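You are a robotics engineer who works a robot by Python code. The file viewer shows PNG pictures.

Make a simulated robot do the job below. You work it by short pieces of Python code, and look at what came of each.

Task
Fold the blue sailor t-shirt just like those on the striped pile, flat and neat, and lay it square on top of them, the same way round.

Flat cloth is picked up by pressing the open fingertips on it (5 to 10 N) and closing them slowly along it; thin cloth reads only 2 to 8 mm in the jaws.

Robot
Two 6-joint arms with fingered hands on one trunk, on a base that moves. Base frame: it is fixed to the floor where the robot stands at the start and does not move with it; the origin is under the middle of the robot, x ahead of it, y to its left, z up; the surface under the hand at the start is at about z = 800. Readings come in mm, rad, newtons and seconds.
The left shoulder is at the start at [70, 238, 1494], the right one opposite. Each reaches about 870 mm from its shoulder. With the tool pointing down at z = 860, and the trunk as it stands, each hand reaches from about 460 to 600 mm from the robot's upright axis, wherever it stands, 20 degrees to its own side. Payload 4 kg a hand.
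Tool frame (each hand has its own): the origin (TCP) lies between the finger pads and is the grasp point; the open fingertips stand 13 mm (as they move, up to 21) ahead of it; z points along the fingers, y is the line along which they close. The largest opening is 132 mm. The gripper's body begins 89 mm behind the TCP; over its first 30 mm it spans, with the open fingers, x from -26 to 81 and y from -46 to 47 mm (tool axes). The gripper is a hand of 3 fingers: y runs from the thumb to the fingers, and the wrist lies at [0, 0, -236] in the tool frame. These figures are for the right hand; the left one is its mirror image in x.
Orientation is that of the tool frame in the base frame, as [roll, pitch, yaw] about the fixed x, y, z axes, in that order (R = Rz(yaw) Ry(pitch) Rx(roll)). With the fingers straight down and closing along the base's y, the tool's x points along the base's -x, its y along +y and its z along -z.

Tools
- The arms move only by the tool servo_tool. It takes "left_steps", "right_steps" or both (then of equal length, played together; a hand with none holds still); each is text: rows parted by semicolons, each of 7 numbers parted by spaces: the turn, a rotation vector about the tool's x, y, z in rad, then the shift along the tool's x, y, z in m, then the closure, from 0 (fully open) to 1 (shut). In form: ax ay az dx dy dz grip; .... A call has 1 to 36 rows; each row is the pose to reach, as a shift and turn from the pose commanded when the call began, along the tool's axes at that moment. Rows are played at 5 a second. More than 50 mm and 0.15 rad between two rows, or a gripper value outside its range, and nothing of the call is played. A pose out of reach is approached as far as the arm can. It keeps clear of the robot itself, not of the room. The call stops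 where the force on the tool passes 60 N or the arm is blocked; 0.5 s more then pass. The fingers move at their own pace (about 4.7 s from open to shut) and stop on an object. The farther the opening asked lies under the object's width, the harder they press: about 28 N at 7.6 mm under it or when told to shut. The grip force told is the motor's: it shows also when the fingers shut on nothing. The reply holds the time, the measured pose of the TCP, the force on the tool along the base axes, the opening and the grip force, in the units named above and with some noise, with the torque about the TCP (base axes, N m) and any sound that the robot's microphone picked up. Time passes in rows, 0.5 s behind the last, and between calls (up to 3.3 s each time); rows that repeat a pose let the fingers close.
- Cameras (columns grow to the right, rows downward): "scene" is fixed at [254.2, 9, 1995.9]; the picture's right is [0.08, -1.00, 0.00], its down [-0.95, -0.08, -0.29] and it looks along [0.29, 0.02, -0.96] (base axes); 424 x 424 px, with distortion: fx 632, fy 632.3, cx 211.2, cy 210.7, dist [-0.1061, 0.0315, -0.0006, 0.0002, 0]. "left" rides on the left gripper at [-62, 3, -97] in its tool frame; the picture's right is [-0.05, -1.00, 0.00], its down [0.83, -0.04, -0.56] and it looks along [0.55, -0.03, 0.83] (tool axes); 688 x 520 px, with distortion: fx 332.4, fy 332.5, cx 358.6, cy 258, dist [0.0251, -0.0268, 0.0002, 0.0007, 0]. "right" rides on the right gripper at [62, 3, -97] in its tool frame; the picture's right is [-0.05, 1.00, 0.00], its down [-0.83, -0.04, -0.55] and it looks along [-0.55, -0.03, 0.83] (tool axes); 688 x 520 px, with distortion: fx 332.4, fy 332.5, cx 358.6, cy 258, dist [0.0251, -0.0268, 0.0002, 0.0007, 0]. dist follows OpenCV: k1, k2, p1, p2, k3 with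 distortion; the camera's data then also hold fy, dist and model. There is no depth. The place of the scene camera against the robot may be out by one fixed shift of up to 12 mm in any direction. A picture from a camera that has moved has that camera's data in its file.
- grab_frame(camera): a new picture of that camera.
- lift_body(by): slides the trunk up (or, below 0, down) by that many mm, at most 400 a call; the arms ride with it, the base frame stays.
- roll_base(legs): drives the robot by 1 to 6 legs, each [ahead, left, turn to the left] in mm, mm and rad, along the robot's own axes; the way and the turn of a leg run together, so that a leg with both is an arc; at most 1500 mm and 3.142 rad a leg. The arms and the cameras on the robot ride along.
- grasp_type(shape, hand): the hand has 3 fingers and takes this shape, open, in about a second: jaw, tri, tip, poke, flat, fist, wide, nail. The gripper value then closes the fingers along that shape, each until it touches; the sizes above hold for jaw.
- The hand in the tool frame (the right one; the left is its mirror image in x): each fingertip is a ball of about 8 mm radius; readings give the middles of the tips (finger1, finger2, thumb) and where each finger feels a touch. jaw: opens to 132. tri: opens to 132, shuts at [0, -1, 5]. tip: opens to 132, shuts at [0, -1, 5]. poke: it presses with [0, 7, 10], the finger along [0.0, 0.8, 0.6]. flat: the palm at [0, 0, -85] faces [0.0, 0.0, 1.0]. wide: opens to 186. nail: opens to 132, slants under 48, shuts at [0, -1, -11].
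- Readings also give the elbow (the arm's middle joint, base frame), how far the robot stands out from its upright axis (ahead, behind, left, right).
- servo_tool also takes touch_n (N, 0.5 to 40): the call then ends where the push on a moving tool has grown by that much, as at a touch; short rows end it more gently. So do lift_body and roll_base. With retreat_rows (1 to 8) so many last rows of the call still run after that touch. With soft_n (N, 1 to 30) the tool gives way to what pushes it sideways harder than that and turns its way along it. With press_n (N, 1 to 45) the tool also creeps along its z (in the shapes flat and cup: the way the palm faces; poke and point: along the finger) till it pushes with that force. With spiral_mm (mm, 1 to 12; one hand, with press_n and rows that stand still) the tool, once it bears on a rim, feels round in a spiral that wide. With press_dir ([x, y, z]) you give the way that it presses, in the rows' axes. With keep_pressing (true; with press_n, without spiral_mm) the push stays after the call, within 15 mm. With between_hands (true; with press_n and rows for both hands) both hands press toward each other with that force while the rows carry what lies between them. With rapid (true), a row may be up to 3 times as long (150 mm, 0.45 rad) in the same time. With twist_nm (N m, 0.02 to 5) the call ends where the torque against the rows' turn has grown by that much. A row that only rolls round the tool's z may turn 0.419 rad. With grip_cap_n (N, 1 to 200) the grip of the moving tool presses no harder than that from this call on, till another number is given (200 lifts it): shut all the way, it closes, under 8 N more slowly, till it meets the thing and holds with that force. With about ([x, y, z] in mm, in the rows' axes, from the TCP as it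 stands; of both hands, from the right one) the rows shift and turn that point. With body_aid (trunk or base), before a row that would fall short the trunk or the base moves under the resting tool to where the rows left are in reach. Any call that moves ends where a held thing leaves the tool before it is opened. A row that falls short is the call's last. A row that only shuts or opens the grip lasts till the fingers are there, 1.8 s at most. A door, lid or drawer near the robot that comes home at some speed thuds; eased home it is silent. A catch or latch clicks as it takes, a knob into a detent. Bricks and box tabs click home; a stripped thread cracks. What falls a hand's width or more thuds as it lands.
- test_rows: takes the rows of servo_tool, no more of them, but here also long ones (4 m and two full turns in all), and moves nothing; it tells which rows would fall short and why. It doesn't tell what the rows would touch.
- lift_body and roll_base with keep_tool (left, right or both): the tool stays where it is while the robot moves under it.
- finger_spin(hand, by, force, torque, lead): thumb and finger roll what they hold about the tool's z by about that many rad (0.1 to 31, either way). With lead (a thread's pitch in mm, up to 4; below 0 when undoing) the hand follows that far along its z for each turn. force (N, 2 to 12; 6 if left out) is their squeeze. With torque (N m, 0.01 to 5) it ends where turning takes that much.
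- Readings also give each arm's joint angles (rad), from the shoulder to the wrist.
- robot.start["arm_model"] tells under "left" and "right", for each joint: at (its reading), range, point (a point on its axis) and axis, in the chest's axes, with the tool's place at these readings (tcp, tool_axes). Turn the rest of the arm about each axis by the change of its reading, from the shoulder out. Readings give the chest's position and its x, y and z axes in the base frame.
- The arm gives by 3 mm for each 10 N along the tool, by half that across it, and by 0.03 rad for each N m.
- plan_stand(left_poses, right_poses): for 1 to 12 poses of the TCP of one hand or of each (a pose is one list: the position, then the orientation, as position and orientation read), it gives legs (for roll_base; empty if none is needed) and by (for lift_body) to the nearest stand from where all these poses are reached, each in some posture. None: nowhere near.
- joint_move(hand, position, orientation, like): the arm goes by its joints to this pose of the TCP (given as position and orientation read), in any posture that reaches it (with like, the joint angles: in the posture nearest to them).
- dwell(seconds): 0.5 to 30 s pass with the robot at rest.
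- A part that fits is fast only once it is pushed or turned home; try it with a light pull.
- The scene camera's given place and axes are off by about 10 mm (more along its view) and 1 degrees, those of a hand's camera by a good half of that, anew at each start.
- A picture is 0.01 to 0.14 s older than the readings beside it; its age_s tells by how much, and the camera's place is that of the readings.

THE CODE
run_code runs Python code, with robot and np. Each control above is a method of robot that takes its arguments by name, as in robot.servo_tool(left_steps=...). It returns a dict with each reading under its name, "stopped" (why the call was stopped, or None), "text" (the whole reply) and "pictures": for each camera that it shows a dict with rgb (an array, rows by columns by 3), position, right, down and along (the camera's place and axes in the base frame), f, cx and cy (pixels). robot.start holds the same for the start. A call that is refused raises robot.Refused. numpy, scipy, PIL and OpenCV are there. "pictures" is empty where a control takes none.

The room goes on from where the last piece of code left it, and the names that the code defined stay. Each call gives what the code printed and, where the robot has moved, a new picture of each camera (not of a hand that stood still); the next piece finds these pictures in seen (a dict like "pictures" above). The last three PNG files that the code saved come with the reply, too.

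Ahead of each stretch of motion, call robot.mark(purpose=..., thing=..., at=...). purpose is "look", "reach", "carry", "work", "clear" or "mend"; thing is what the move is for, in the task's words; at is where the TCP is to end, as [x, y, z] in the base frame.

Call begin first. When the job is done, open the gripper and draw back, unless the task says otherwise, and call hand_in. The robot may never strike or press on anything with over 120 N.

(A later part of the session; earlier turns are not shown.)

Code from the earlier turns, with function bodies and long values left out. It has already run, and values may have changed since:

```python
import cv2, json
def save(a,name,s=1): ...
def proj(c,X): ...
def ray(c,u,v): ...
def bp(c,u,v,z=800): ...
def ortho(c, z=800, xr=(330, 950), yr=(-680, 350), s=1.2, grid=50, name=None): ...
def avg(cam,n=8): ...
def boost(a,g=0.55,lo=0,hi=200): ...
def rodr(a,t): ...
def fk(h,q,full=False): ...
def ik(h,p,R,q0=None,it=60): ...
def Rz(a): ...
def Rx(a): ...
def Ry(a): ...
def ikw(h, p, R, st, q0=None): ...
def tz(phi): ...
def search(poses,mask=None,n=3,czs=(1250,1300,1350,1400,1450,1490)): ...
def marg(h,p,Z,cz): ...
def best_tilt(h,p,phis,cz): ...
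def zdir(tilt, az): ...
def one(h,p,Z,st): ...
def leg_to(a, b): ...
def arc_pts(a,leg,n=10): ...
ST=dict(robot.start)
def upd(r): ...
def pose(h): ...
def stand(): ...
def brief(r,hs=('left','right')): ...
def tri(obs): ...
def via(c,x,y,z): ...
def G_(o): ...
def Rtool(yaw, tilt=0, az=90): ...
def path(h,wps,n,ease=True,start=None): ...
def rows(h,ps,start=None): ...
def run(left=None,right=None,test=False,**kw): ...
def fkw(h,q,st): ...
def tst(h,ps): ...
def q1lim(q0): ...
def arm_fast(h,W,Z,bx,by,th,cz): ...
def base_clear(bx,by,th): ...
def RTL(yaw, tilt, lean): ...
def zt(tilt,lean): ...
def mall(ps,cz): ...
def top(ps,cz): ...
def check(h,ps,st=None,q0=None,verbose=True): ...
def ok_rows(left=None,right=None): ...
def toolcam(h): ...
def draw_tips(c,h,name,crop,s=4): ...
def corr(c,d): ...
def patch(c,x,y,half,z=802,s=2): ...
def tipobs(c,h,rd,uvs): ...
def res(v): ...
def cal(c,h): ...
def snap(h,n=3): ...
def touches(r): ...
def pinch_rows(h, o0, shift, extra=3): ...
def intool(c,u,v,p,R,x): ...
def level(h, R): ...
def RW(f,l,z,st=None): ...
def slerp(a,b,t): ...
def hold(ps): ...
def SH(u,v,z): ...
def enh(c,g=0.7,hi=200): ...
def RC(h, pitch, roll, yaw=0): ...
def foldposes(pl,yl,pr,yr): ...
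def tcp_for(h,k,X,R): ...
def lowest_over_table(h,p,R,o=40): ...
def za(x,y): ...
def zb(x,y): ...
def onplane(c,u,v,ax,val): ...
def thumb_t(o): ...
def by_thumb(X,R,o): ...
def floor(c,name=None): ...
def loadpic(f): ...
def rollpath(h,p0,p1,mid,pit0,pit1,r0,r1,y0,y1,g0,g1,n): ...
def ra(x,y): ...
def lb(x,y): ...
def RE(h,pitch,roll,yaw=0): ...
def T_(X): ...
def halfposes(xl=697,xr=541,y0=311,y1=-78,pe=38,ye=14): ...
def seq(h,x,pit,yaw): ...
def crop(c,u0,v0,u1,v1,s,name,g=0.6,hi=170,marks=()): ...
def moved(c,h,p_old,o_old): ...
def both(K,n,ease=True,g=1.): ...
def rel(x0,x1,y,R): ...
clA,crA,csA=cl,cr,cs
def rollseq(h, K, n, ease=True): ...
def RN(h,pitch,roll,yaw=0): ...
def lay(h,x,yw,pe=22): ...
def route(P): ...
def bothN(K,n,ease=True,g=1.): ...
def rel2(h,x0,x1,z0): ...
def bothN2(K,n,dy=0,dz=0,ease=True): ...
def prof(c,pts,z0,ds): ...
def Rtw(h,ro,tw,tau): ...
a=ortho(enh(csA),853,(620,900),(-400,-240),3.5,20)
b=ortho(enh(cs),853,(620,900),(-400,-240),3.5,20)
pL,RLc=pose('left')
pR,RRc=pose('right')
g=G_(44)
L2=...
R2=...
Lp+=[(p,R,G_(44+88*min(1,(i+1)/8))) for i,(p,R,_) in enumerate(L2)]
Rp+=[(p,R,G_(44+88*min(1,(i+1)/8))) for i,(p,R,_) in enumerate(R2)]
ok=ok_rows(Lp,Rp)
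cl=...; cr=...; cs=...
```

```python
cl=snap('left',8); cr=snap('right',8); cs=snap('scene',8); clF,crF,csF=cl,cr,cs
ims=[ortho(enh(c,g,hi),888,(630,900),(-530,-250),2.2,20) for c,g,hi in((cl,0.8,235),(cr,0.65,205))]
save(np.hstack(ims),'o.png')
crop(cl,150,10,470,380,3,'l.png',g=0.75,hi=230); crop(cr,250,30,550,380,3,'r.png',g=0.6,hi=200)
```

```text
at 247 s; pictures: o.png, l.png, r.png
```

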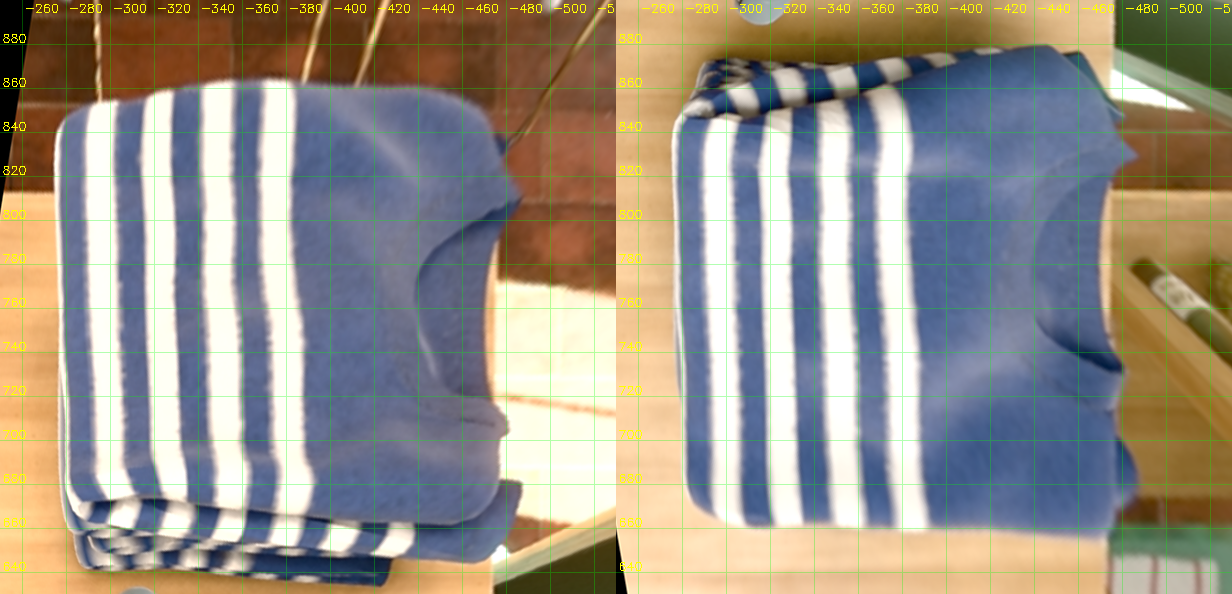

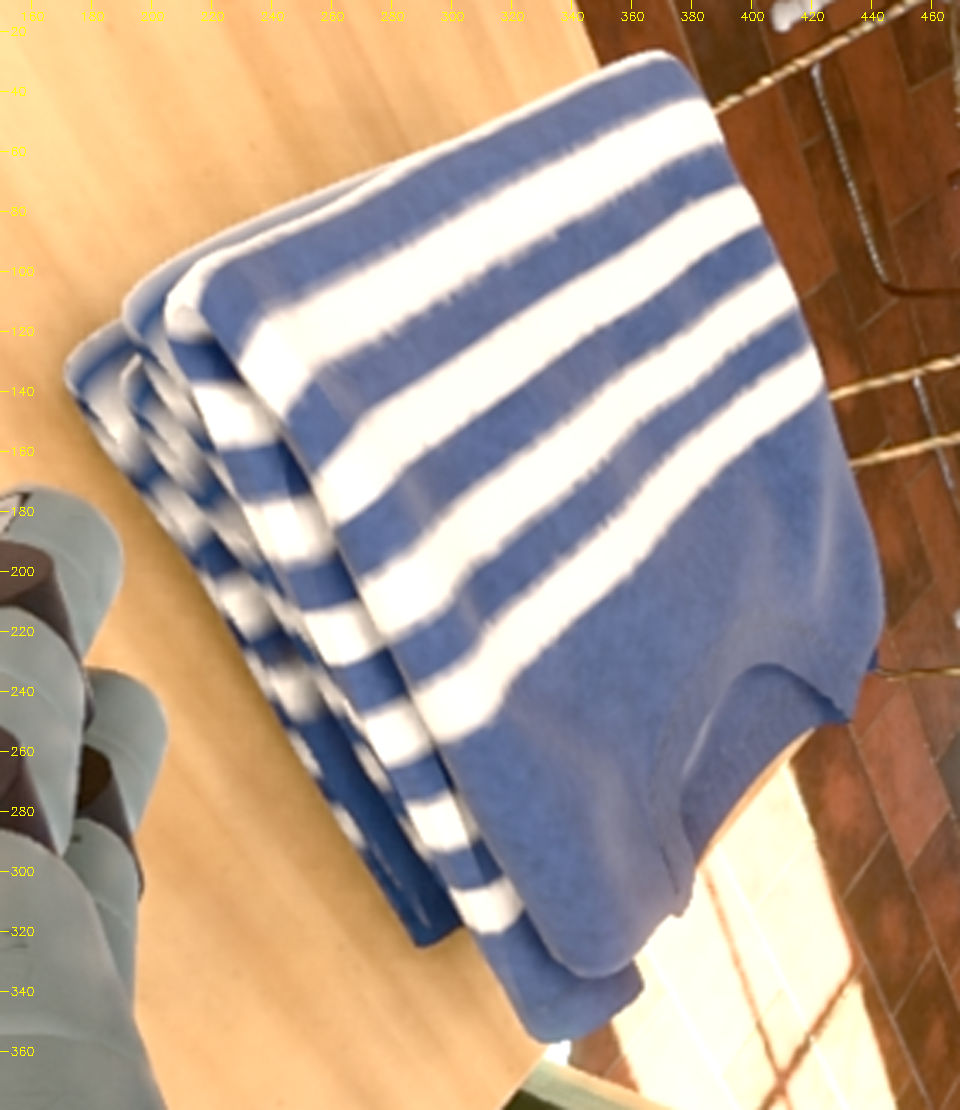

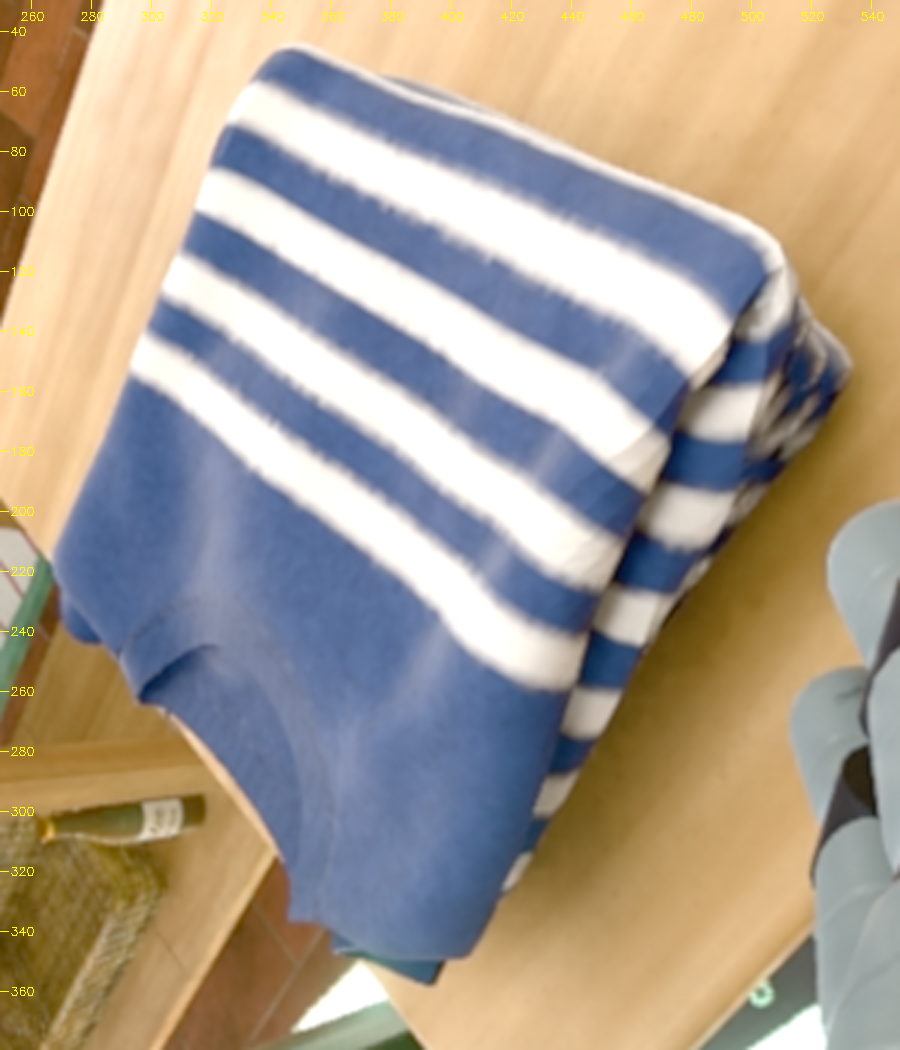

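```python
for nm,a,b in (('collar tip R',(432,250),(345,336)),('collar tip L',(377,314),(296,263)),('hem L inner',(363,340),(279,243)),('hem L corner',(331,356),(270,236)),('shoulder L',(350,335),(268,217)),('shoulder R',(442,222),(400,349)),('hem R',(441,231),(392,356)),('fold L',(212,103),(345,46)),('fold R',(370,27),(503,113)),('stripe4 L',(305,254),(293,154)),('stripe4 R',(424,137),(428,258))):
    X,e=tri([(cl,*a),(cr,*b)]); print(nm,X.round(),e)
# height map by plane sweep on stripes, with the scene camera as third view
def gray(c,z):
    im=ortho(c,z,(660,870),(-385,-270),1.0,0).astype(np.float32); g=im[...,0]/(im.sum(-1)+1); return cv2.GaussianBlur(g,(0,0),1.0)
zs=np.arange(862,915,1.5); S=[]
for z in zs:
    a,b,c_=gray(cl,z),gray(cr,z),gray(cs,z)
    def ncc(a,b,k=(25,17)):
        m=lambda v:cv2.blur(v,k); return (m(a*b)-m(a)*m(b))/np.sqrt(np.maximum((m(a*a)-m(a)**2)*(m(b*b)-m(b)**2),1e-12))
    S.append(ncc(a,c_)+ncc(b,c_)+ncc(a,b))
H=zs[np.argmax(S,0)]; print(H[15:200:20,20:100:15].round())
```

```text
collar tip R [ 822. -496.  877.] [array([0.4, 0.3]), array([ 0.5, -0.4])]
collar tip L [ 716. -494.  873.] [array([-0.3, -0.2]), array([-0.2,  0.2])]
hem L inner [ 683. -491.  880.] [array([-1.6, -1.4]), array([-1.4,  1. ])]
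hem L corner [ 656. -494.  870.] [array([5.7, 4.7]), array([ 4.2, -3.2])]
shoulder L [ 667. -466.  894.] [array([-0.3, -0.3]), array([-0.3,  0.2])]
shoulder R [ 866. -478.  866.] [array([-5.9, -5.2]), array([-8.4,  6.8])]
hem R [ 863. -491.  863.] [array([-5. , -4.2]), array([-6.9,  5.6])]
fold L [ 674. -282.  887.] [array([0.7, 1.2]), array([ 0.3, -0.9])]
fold R [ 842. -278.  887.] [array([0.6, 1.9]), array([ 1.3, -2.4])]
stripe4 L [ 671. -389.  895.] [array([0.4, 0.5]), array([ 0.3, -0.3])]
stripe4 R [ 856. -380.  892.] [array([-0.7, -1. ]), array([-1.2,  1.2])]
[[886. 894. 896. 896. 866. 865.]
 [889. 892. 892. 895. 896. 871.]
 [886. 889. 889. 895. 910. 872.]
 [884. 888. 889. 895. 898. 868.]
 [883. 886. 888. 890. 890. 862.]
 [882. 883. 886. 890. 892. 862.]
 [882. 884. 884. 894. 898. 865.]
 [884. 888. 888. 892. 892. 866.]
 [888. 894. 894. 895. 892. 870.]
 [889. 896. 895. 892. 889. 871.]]
at 247 s; pictures: none, as the robot has not moved
```

```python
O=60
RLt,RRt=RN('left',20,176,2),RN('right',20,176,2)
def by_fing(X,R,o=O): return np.array(X,float)-R@np.array([0,o/2+8.5,5.])
aL=by_fing((630,-462,866),RLt); aR=by_fing((888,-462,851),RRt); print(aL,aR)
Lp=path('left',[(0.55,(622,-425,958),slerp(pose('left')[1],RLt,0.6),G_(O)),(1,aL,RLt,G_(O))],13)
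Rp=path('right',[(0.55,(895,-425,950),slerp(pose('right')[1],RRt,0.6),G_(O)),(1,aR,RRt,G_(O))],13)
Lp=[(p,R,G_(O)) for p,R,g in Lp]; Rp=[(p,R,G_(O)) for p,R,g in Rp]
check('left',Lp); check('right',Rp); ok=ok_rows(Lp,Rp)
os_=np.maximum(O,132-5.2*np.arange(13))
print(ok,[lowest_over_table('right',p,R,o)[0] for (p,R,g),o in zip(Rp,os_)])
print([tuple(int(v) for v in p+R@np.array([0,o/2+8.5,5])) for (p,R,g),o in zip(Lp,os_)])
print([tuple(int(v) for v in p+R@thumb_t(o)) for (p,R,g),o in zip(Rp,os_)])
```

```text
[ 638.526 -464.39   903.8  ] [ 879.474 -464.39   888.8  ]
left err 0.3 body 0.43 margins [1.04 0.68 0.58 1.26 0.19 1.24] step 14 mm 0.055 rad dq 0.05 q end [-0.11  0.4   1.88  1.6  -1.49  1.71]
right err 0.3 body 0.50 margins [1.01 0.75 0.58 1.23 0.23 1.27] step 15 mm 0.056 rad dq 0.05 q end [-0.14  0.43  1.84  1.64 -1.46  1.66]
True [141.9, 135.0, 126.7, 117.3, 107.2, 96.6, 85.9, 75.5, 65.3, 55.7, 47.0, 39.6, 34.0]
[(593, -329, 951), (593, -341, 945), (593, -355, 939), (593, -369, 931), (595, -383, 923), (597, -397, 914), (599, -410, 905), (602, -422, 896), (607, -433, 888), (612, -442, 879), (618, -450, 872), (623, -456, 866), (628, -461, 861)]
[(841, -396, 1054), (846, -403, 1048), (850, -409, 1040), (854, -417, 1032), (858, -424, 1022), (861, -431, 1011), (864, -438, 1000), (865, -445, 987), (865, -451, 974), (865, -456, 962), (863, -460, 950), (861, -464, 938), (860, -466, 928)]
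at 247 s; pictures: scene
```

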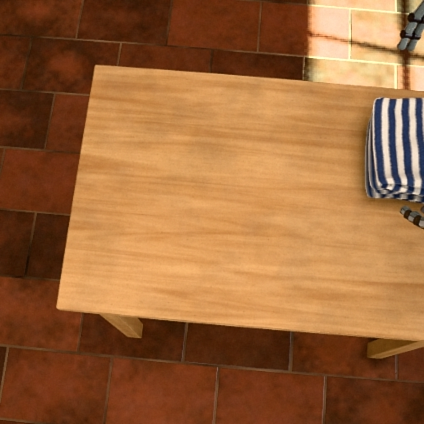

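```python
robot.mark(purpose="work",thing="blue sailor t-shirt: tuck its sides flush with the pile",at=[852,-464,902])
r=run(Lp,Rp)
cl=snap('left',4); cr=snap('right',4)
save(enh(cl,0.8,235)['rgb'],'l.png',1.5); save(enh(cr,0.65,205)['rgb'],'r.png',1.5)
print(cl['position'],cr['position'])
```

```text
t 250.3 stopped None base [752.6, -847.0, 1.578] chest z 1254.3
  left [638.4, -464.1, 903.3] [-1.92, 0.066, -1.564] F [0.9, 0.4, -0.5] gap 59.7 gf 0.0 q [-0.124, 0.405, 0.0, 1.89, 1.609, -1.491, 1.71]
  right [879.2, -464.9, 888.6] [-1.923, -0.063, 1.559] F [-0.6, 0.0, -1.0] gap 59.7 gf 0.0 q [-0.155, 0.443, 0.0, 1.862, 1.639, -1.452, 1.663]
[ 539.67  -405.825  929.075] [ 976.994 -400.69   919.178]
at 250 s; pictures: scene, right, left, l.png, r.png
```

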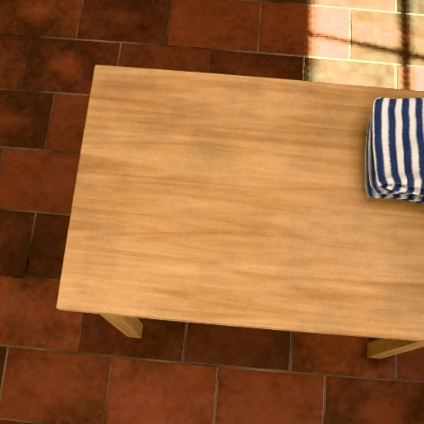

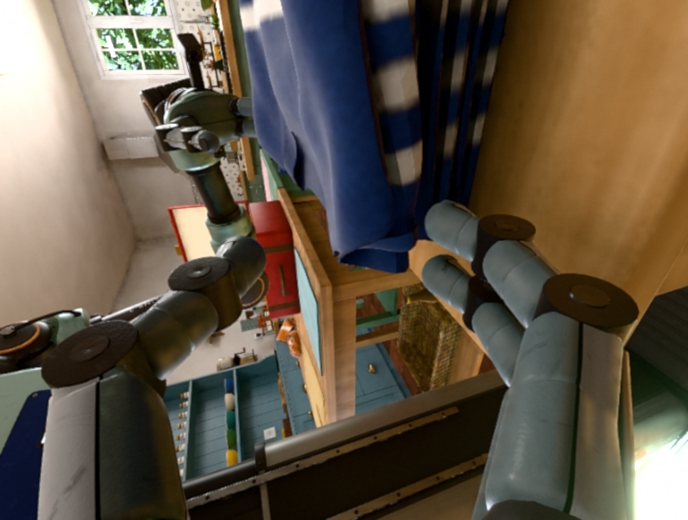

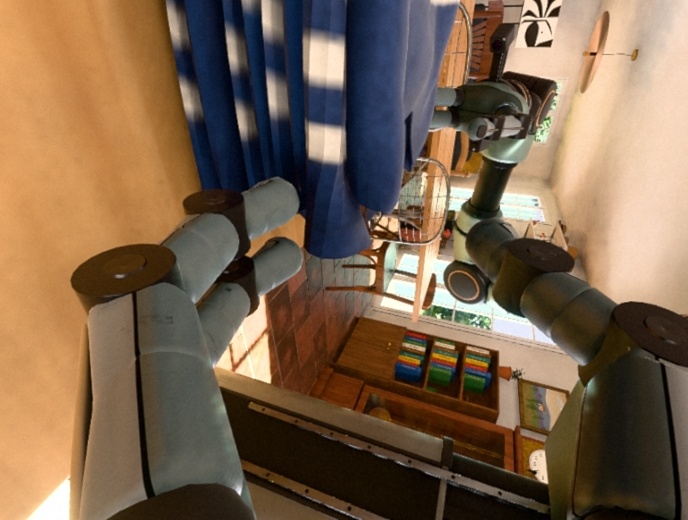

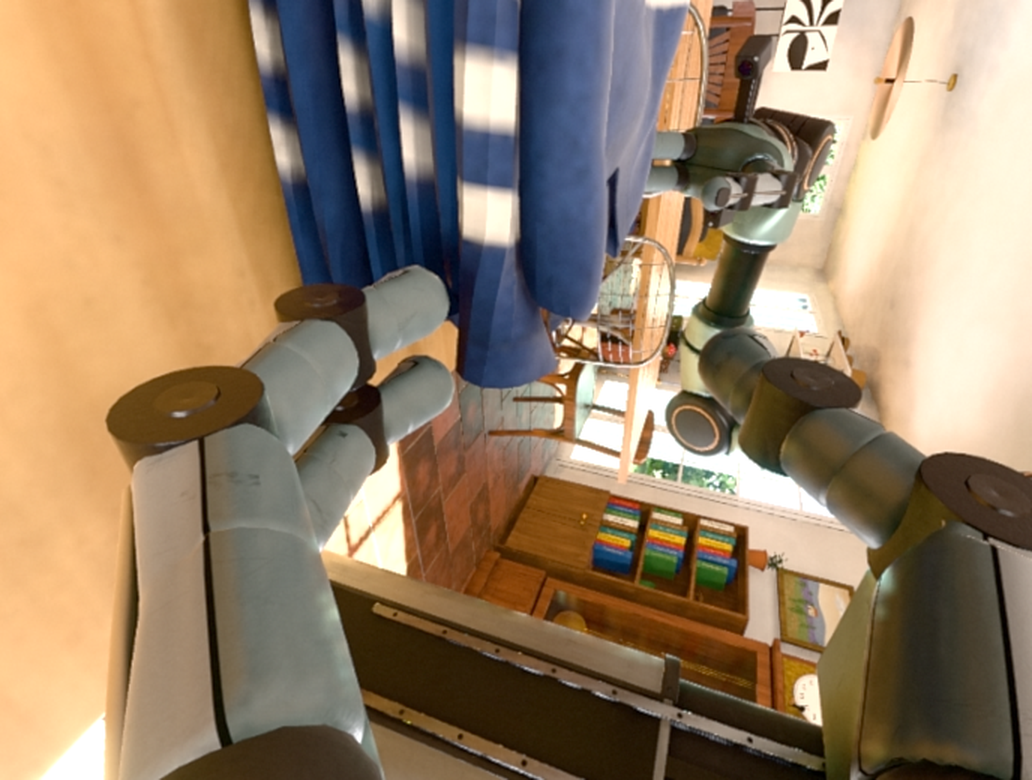

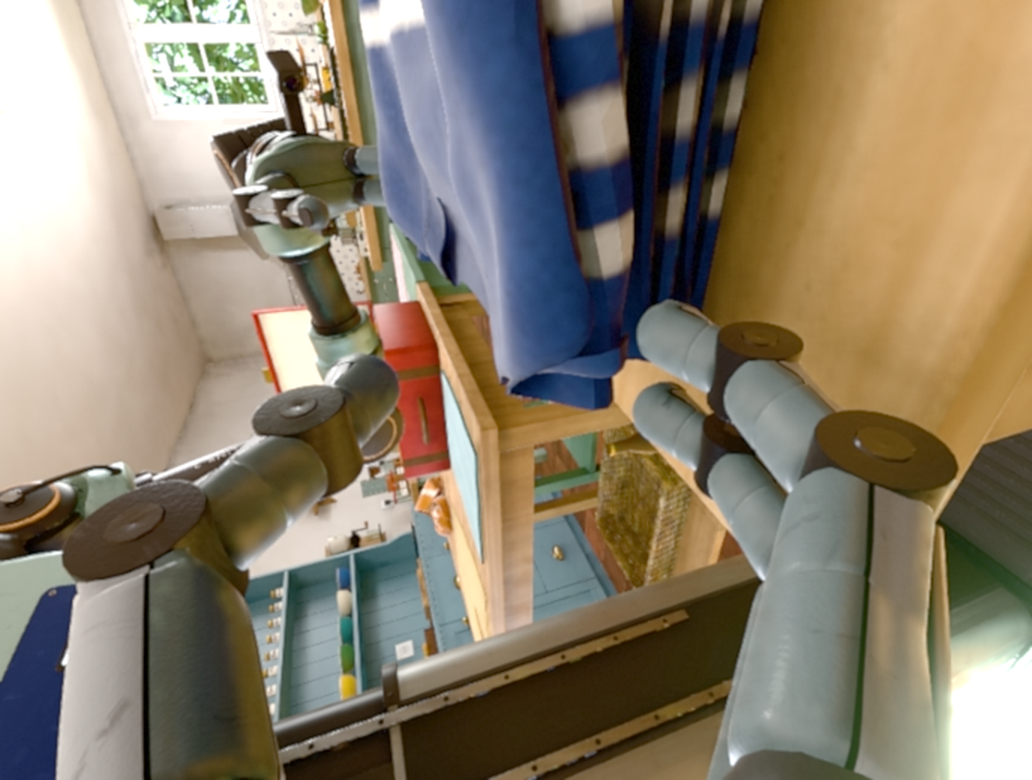

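```python
for nm,obs in (('L stripe end',[(cl,326,164),(clF,313,321)]),('L stripe before',[(cl,326,89),(clF,297,294)]),('L hem',[(cl,335,258),(clF,333,357)]),('L shoulder',[(cl,378,213),(clF,346,335)]),
   ('R stripe end',[(cr,403,186),(crF,420,326)]),('R stripe before',[(cr,398,113),(crF,433,302)]),('R hem',[(cr,407,271),(crF,393,357)]),('R shoulder',[(cr,385,235),(crF,404,348)])):
    X,e=tri(obs); print(nm,X.round(1),e)
print('L crease bottom/top',onplane(cl,305,165,0,661),onplane(cl,346,165,0,658))
print('R crease bottom/top',onplane(cr,422,170,0,862),onplane(cr,385,170,0,866),'collar top',onplane(cr,330,200,0,858))
```

```text
L stripe end [ 656.2 -443.8  874.9] [array([0.7, 1.1]), array([-0.4, -0.4])]
L stripe before [ 657.7 -417.3  875.3] [array([-0.8, -1.3]), array([0.5, 0.4])]
L hem [ 652.  -482.1  878. ] [array([-0.8, -1.8]), array([0.5, 0.9])]
L shoulder [ 664.9 -464.6  893.4] [array([-0.3, -0.7]), array([0.2, 0.3])]
R stripe end [ 868.6 -441.8  860.6] [array([ 2. , -3.9]), array([-1.3,  1.5])]
R stripe before [ 866.3 -416.4  863.3] [array([ 2.8, -5.1]), array([-1.8,  1.4])]
R hem [ 862.3 -488.2  852.2] [array([-0.2,  0.6]), array([ 0.2, -0.3])]
R shoulder [ 871.8 -461.   869.1] [array([ 0.2, -0.5]), array([-0.2,  0.2])]
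L crease bottom/top [ 661.  -446.2  862.9] [ 658.  -443.5  882.2]
R crease bottom/top [ 862.  -440.1  849.8] [ 866.  -437.3  867.9] collar top [ 858.  -449.5  887.2]
at 250 s; pictures: none, as the robot has not moved
```

```python
g=G_(O)
SL=[(637,867),(644,868),(648,871),(652,874.5),(656,878),(660,882),(660,882),(654,880),(644,878),(634,878)]
SR=[(882,851),(876,852),(872,855),(867,859),(863,863),(858.5,868),(858.5,868),(865,863),(876,858),(888,858)]
Lp=[(by_fing((x,-461,z),RLt),RLt,g) for x,z in SL]; Rp=[(by_fing((x,-458,z),RRt),RRt,g) for x,z in SR]
check('left',Lp); check('right',Rp)
r=run(Lp,Rp)
cl2=snap('left',4); cr2=snap('right',4)
save(enh(cl2,0.8,235)['rgb'],'l.png',1.5); save(enh(cr2,0.65,205)['rgb'],'r.png',1.5)
print(cl2['position'],cr2['position'])
```

```text
left err 0.3 body 0.43 margins [1.04 0.7  0.57 1.26 0.47 1.21] step 10 mm 0.000 rad dq 0.04 q end [-0.11  0.4   1.91  1.6  -1.5   1.75]
right err 0.2 body 0.48 margins [1.03 0.74 0.61 1.22 0.51 1.26] step 12 mm 0.000 rad dq 0.04 q end [-0.12  0.44  1.85  1.64 -1.47  1.68]
t 252.8 stopped None base [752.6, -847.0, 1.578] chest z 1254.3
  left [641.7, -463.3, 916.6] [-1.92, 0.065, -1.557] F [0.5, 0.0, -0.3] gap 59.7 gf 0.0 q [-0.122, 0.412, 0.0, 1.932, 1.611, -1.482, 1.758]
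  right [880.0, -460.2, 896.4] [-1.923, -0.061, 1.559] F [-0.6, -0.1, -0.9] gap 59.7 gf 0.1 q [-0.138, 0.45, 0.0, 1.868, 1.648, -1.456, 1.686]
[ 542.285 -405.773  942.278] [ 977.788 -395.996  926.564]
at 253 s; pictures: scene, right, left, l.png, r.png
```

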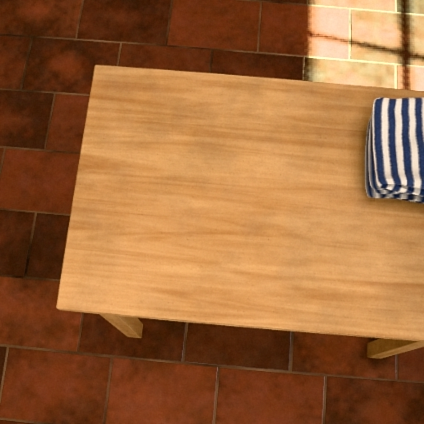

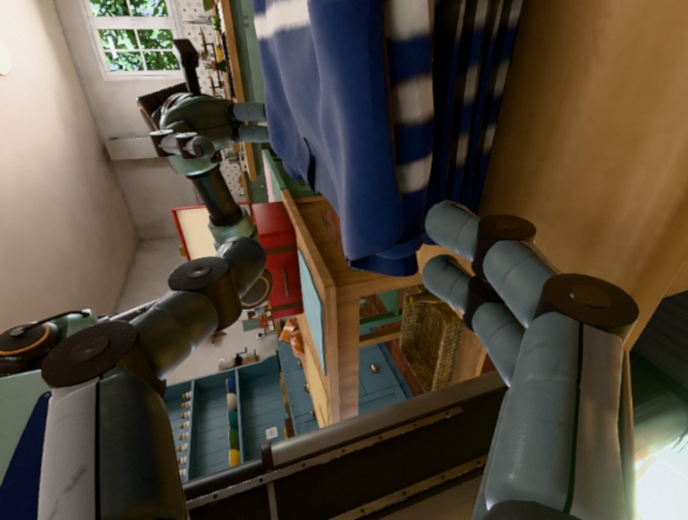

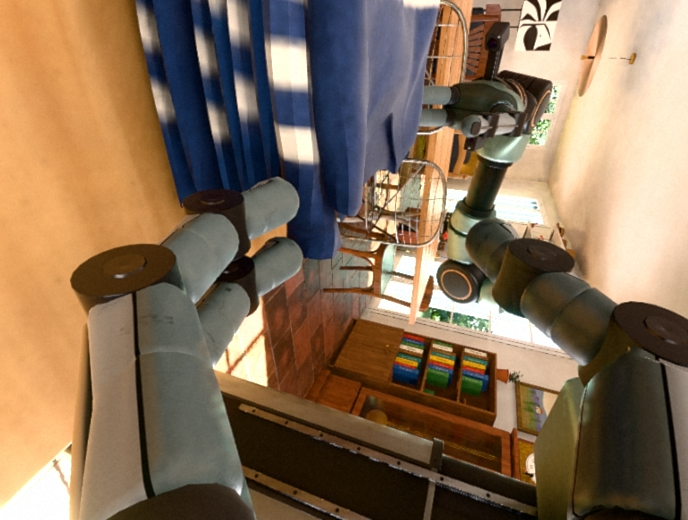

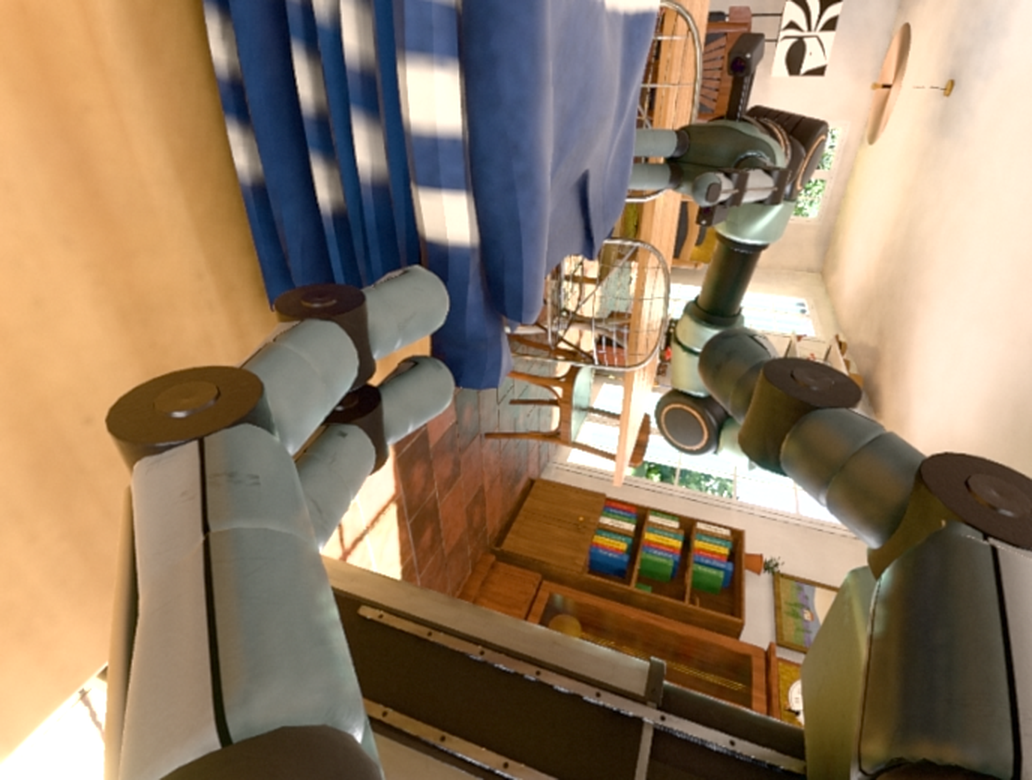

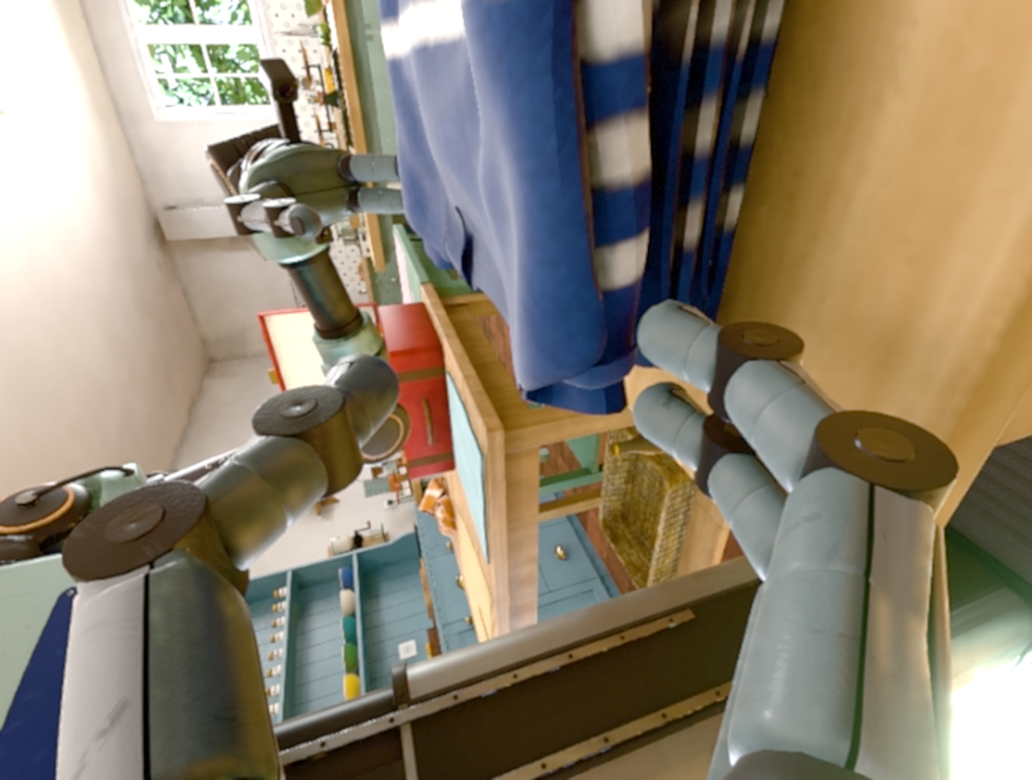

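```python
for nm,c0,a,c1,b,y in (('L stripe',cl,(326,164),cl2,(297,165),-443.8),('L hem',cl,(335,258),cl2,(315,259),-482),('R stripe',cr,(403,186),cr2,(413,194),-441.8),('R hem',cr,(407,271),cr2,(415,274),-488),('R shoulder',cr,(385,235),cr2,(398,241),-461)):
    print(nm,onplane(c0,*a,1,y),onplane(c1,*b,1,y))
```

```text
L stripe [ 657.6 -443.8  874. ] [ 658.2 -443.8  875.6]
L hem [ 650.7 -482.   879. ] [ 651.5 -482.   883.7]
R stripe [ 872.3 -441.8  863.3] [ 870.7 -441.8  865. ]
R hem [ 862.2 -488.   852.1] [ 860.6 -488.   853.7]
R shoulder [ 872.1 -461.   869.3] [ 871.5 -461.   870.2]
at 253 s; pictures: none, as the robot has not moved
```

```python
Lp=path('left',[(0.4,(618,-466,965),RN('left',24,162,5),0.),(1,(605,-485,1045),RN('left',32,125,12),0.)],14)
Rp=path('right',[(0.4,(903,-464,952),RN('right',24,162,5),0.),(1,(912,-485,1045),RN('right',32,125,12),0.)],14)
Lp=[(p,R,G_(60+72*min(1,i/10))) for i,(p,R,g) in enumerate(Lp)]; Rp=[(p,R,G_(60+72*min(1,i/10))) for i,(p,R,g) in enumerate(Rp)]
check('left',Lp); check('right',Rp); ok=ok_rows(Lp,Rp); print(ok,min(lowest_over_table('right',p,R,(1-g)*132)[0] for p,R,g in Rp))
if ok:
    robot.mark(purpose="clear",thing="folded blue sailor t-shirt on the striped pile",at=[912,-485,1045])
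    r=run(Lp,Rp)
    cl=snap('left',6); cr=snap('right',6); cs=snap('scene',6)
    save(enh(cl,0.8,235)['rgb'],'l.png',1.5); save(enh(cr,0.65,205)['rgb'],'r.png',1.5)
    save(np.hstack([ortho(enh(c,g,hi),885,(630,900),(-530,-250),2.2,20) for c,g,hi in((cl,0.8,235),(cr,0.65,205))]),'o.png')
```

```text
left err 0.1 body 0.56 margins [0.96 0.83 0.13 0.97 0.53 1.25] step 12 mm 0.087 rad dq 0.10 q end [-0.19  1.24  2.38  1.89 -0.88  1.35]
right err 6.6 body 0.60 margins [0.8  0.87 0.14 0.61 0.55 1.32] step 13 mm 0.087 rad dq 0.31 q end [-0.3   1.52  2.37  2.13 -0.63  1.17]
[('right hand would fall short', "row 13, 14 (row 13: the arm can't take that pose from this posture; short by 7.0 mm and 0.035 rad; the last pose is in reach with the trunk moved by 50.0 mm; with body_aid the robot looks for a place from which the rows are in reach)")]
False 52.6
at 253 s; pictures: scene
```

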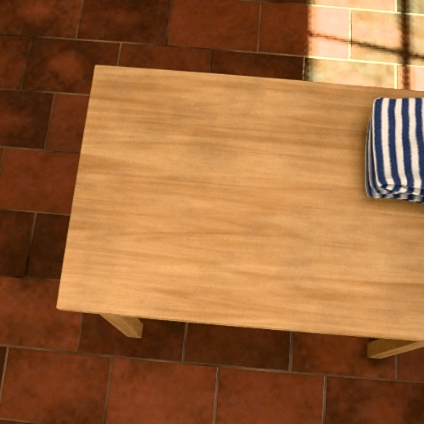

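```python
Lp=path('left',[(0.42,(618,-456,965),RN('left',24,163,3),0.),(1,(608,-430,1030),RN('left',30,135,4),0.)],13)
Rp=path('right',[(0.42,(903,-454,952),RN('right',24,163,3),0.),(1,(908,-430,1030),RN('right',30,135,4),0.)],13)
Lp=[(p,R,G_(60+72*min(1,i/9))) for i,(p,R,g) in enumerate(Lp)]; Rp=[(p,R,G_(60+72*min(1,i/9))) for i,(p,R,g) in enumerate(Rp)]
check('left',Lp); check('right',Rp); ok=ok_rows(Lp,Rp); print(ok,min(lowest_over_table('right',p,R,(1-g)*132)[0] for p,R,g in Rp))
if ok:
    robot.mark(purpose="clear",thing="folded blue sailor t-shirt on the striped pile",at=[908,-430,1030])
    r=run(Lp,Rp)
    cl=snap('left',6); cr=snap('right',6); cs=snap('scene',6)
    save(enh(cl,0.8,235)['rgb'],'l.png',1.5); save(enh(cr,0.65,205)['rgb'],'r.png',1.5)
    save(np.hstack([ortho(enh(c,g,hi),885,(630,900),(-530,-250),2.2,20) for c,g,hi in((cl,0.8,235),(cr,0.65,205))]),'o.png')
```

```text
left err 0.3 body 0.56 margins [1.05 0.83 0.43 1.18 0.46 1.25] step 11 mm 0.078 rad dq 0.04 q end [ 0.15  0.61  2.08  1.66 -1.55  1.46]
right err 0.3 body 0.60 margins [1.03 0.87 0.43 1.13 0.52 1.32] step 13 mm 0.078 rad dq 0.04 q end [ 0.12  0.7   2.09  1.71 -1.48  1.44]
True 53.1
t 255.7 stopped None base [752.6, -847.0, 1.578] chest z 1254.3
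  left [608.7, -430.2, 1029.7] [-2.255, 0.663, -1.967] F [0.5, 0.0, -0.3] gap 130.8 gf 0.1 q [0.133, 0.637, 0.0, 2.107, 1.676, -1.524, 1.457]
  right [907.9, -430.0, 1030.0] [-2.251, -0.663, 1.962] F [-0.3, -0.1, -0.8] gap 131.7 gf 0.1 q [0.094, 0.731, 0.0, 2.112, 1.738, -1.445, 1.436]
at 256 s; pictures: scene, right, left, l.png, r.png, o.png
```

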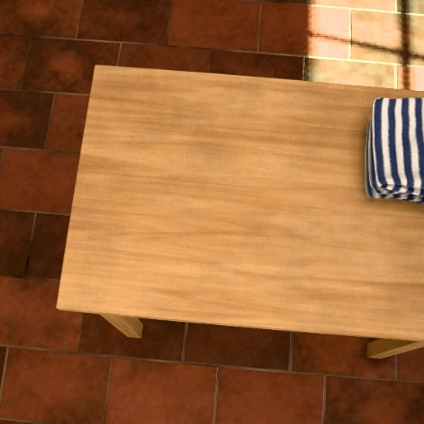

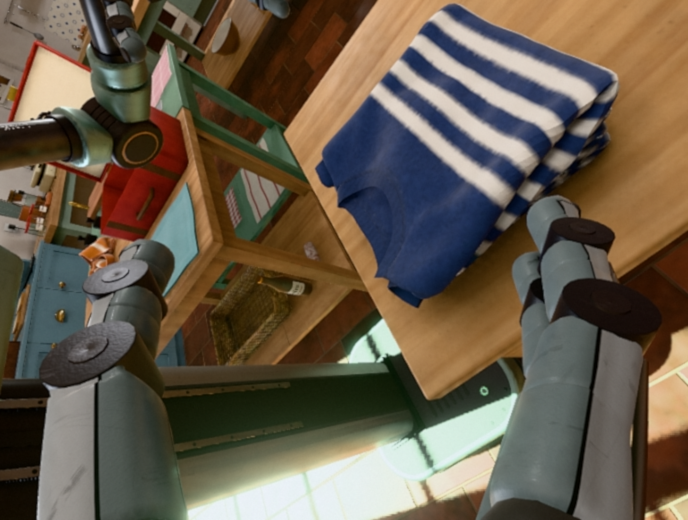

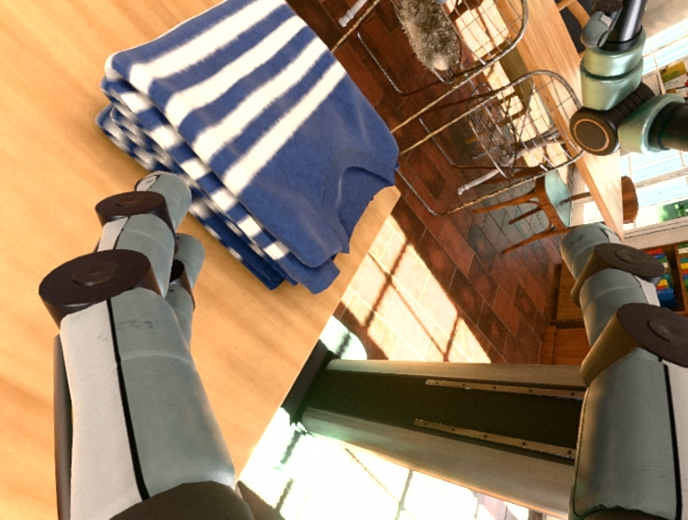

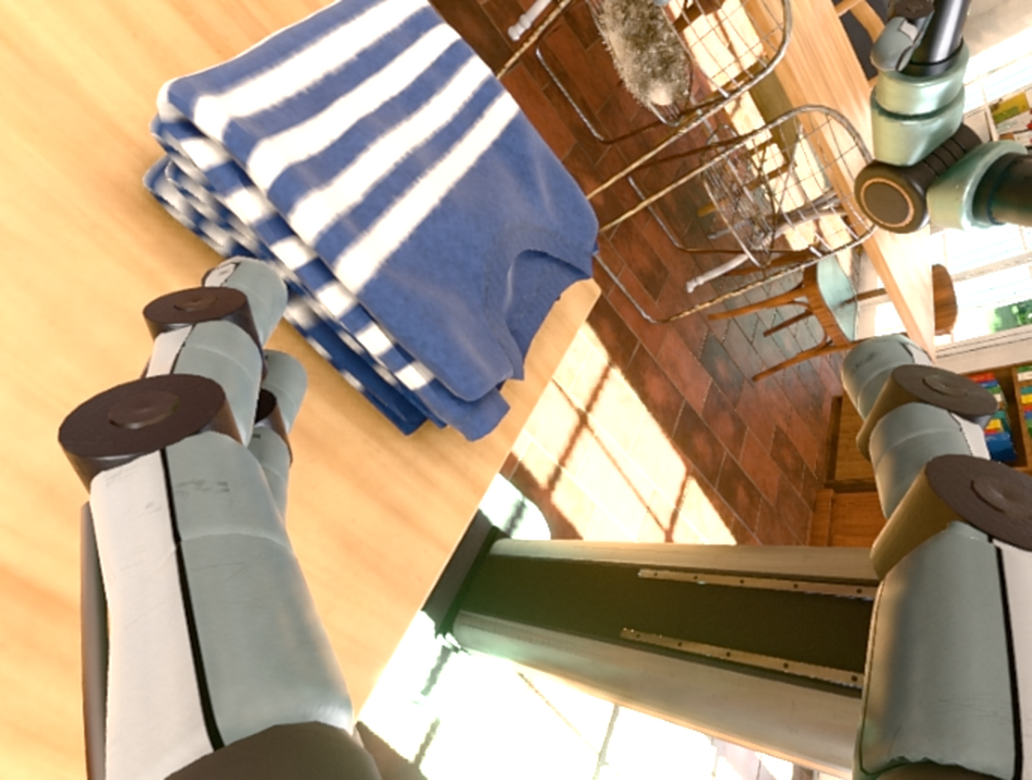

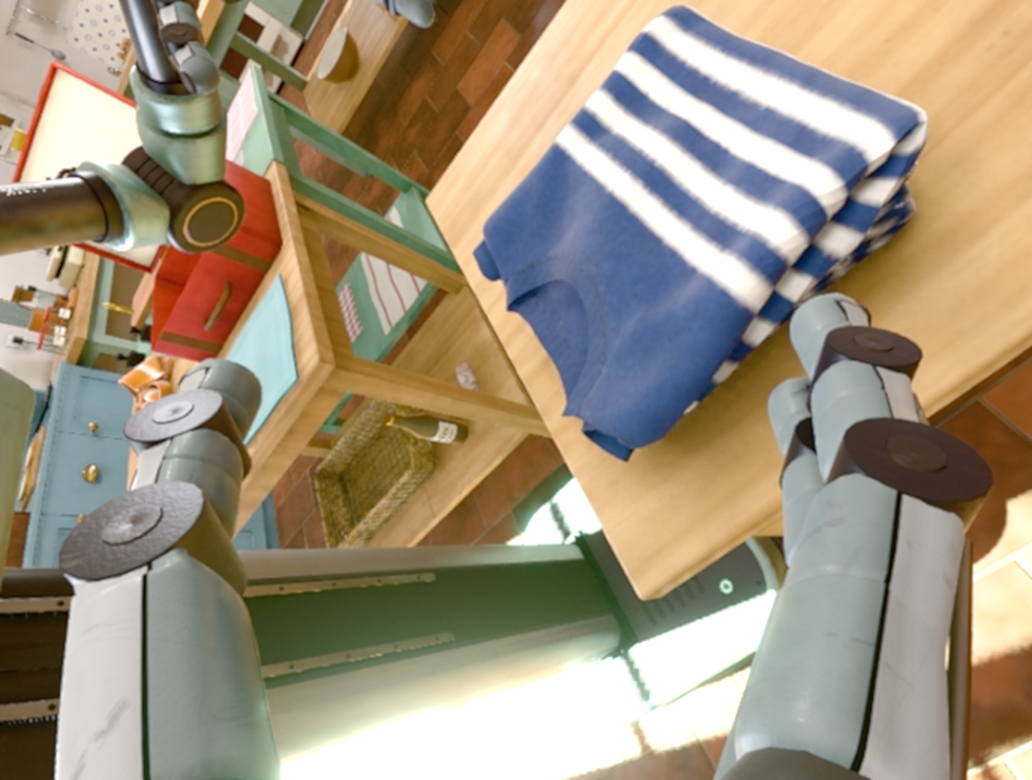

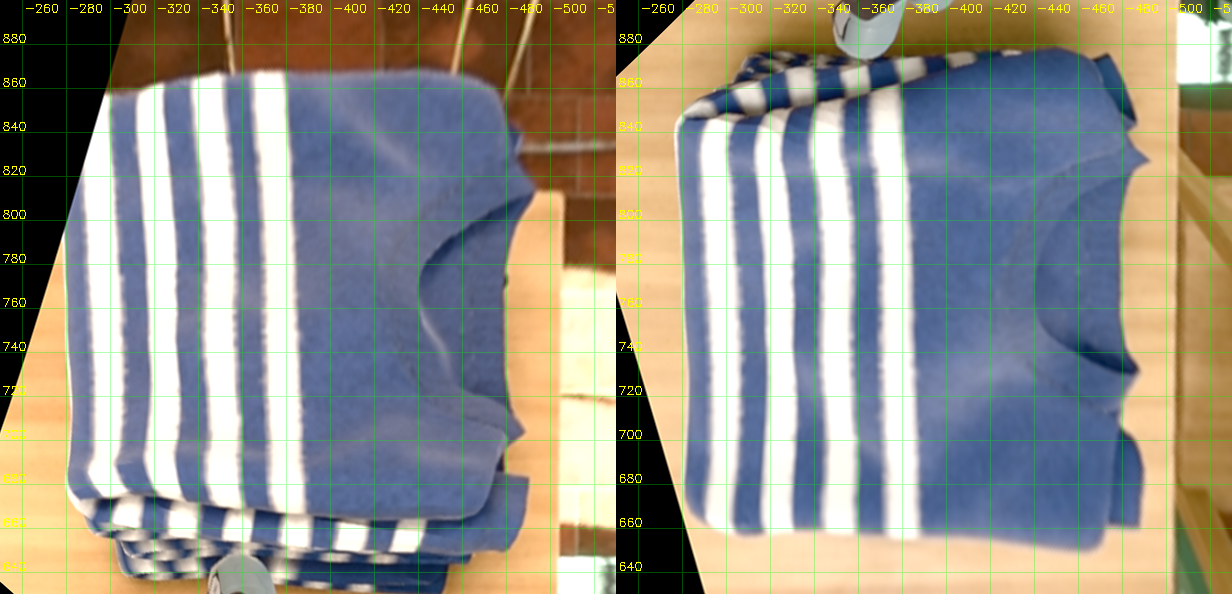

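Request:
hand_in()

```text
Handed in.
```

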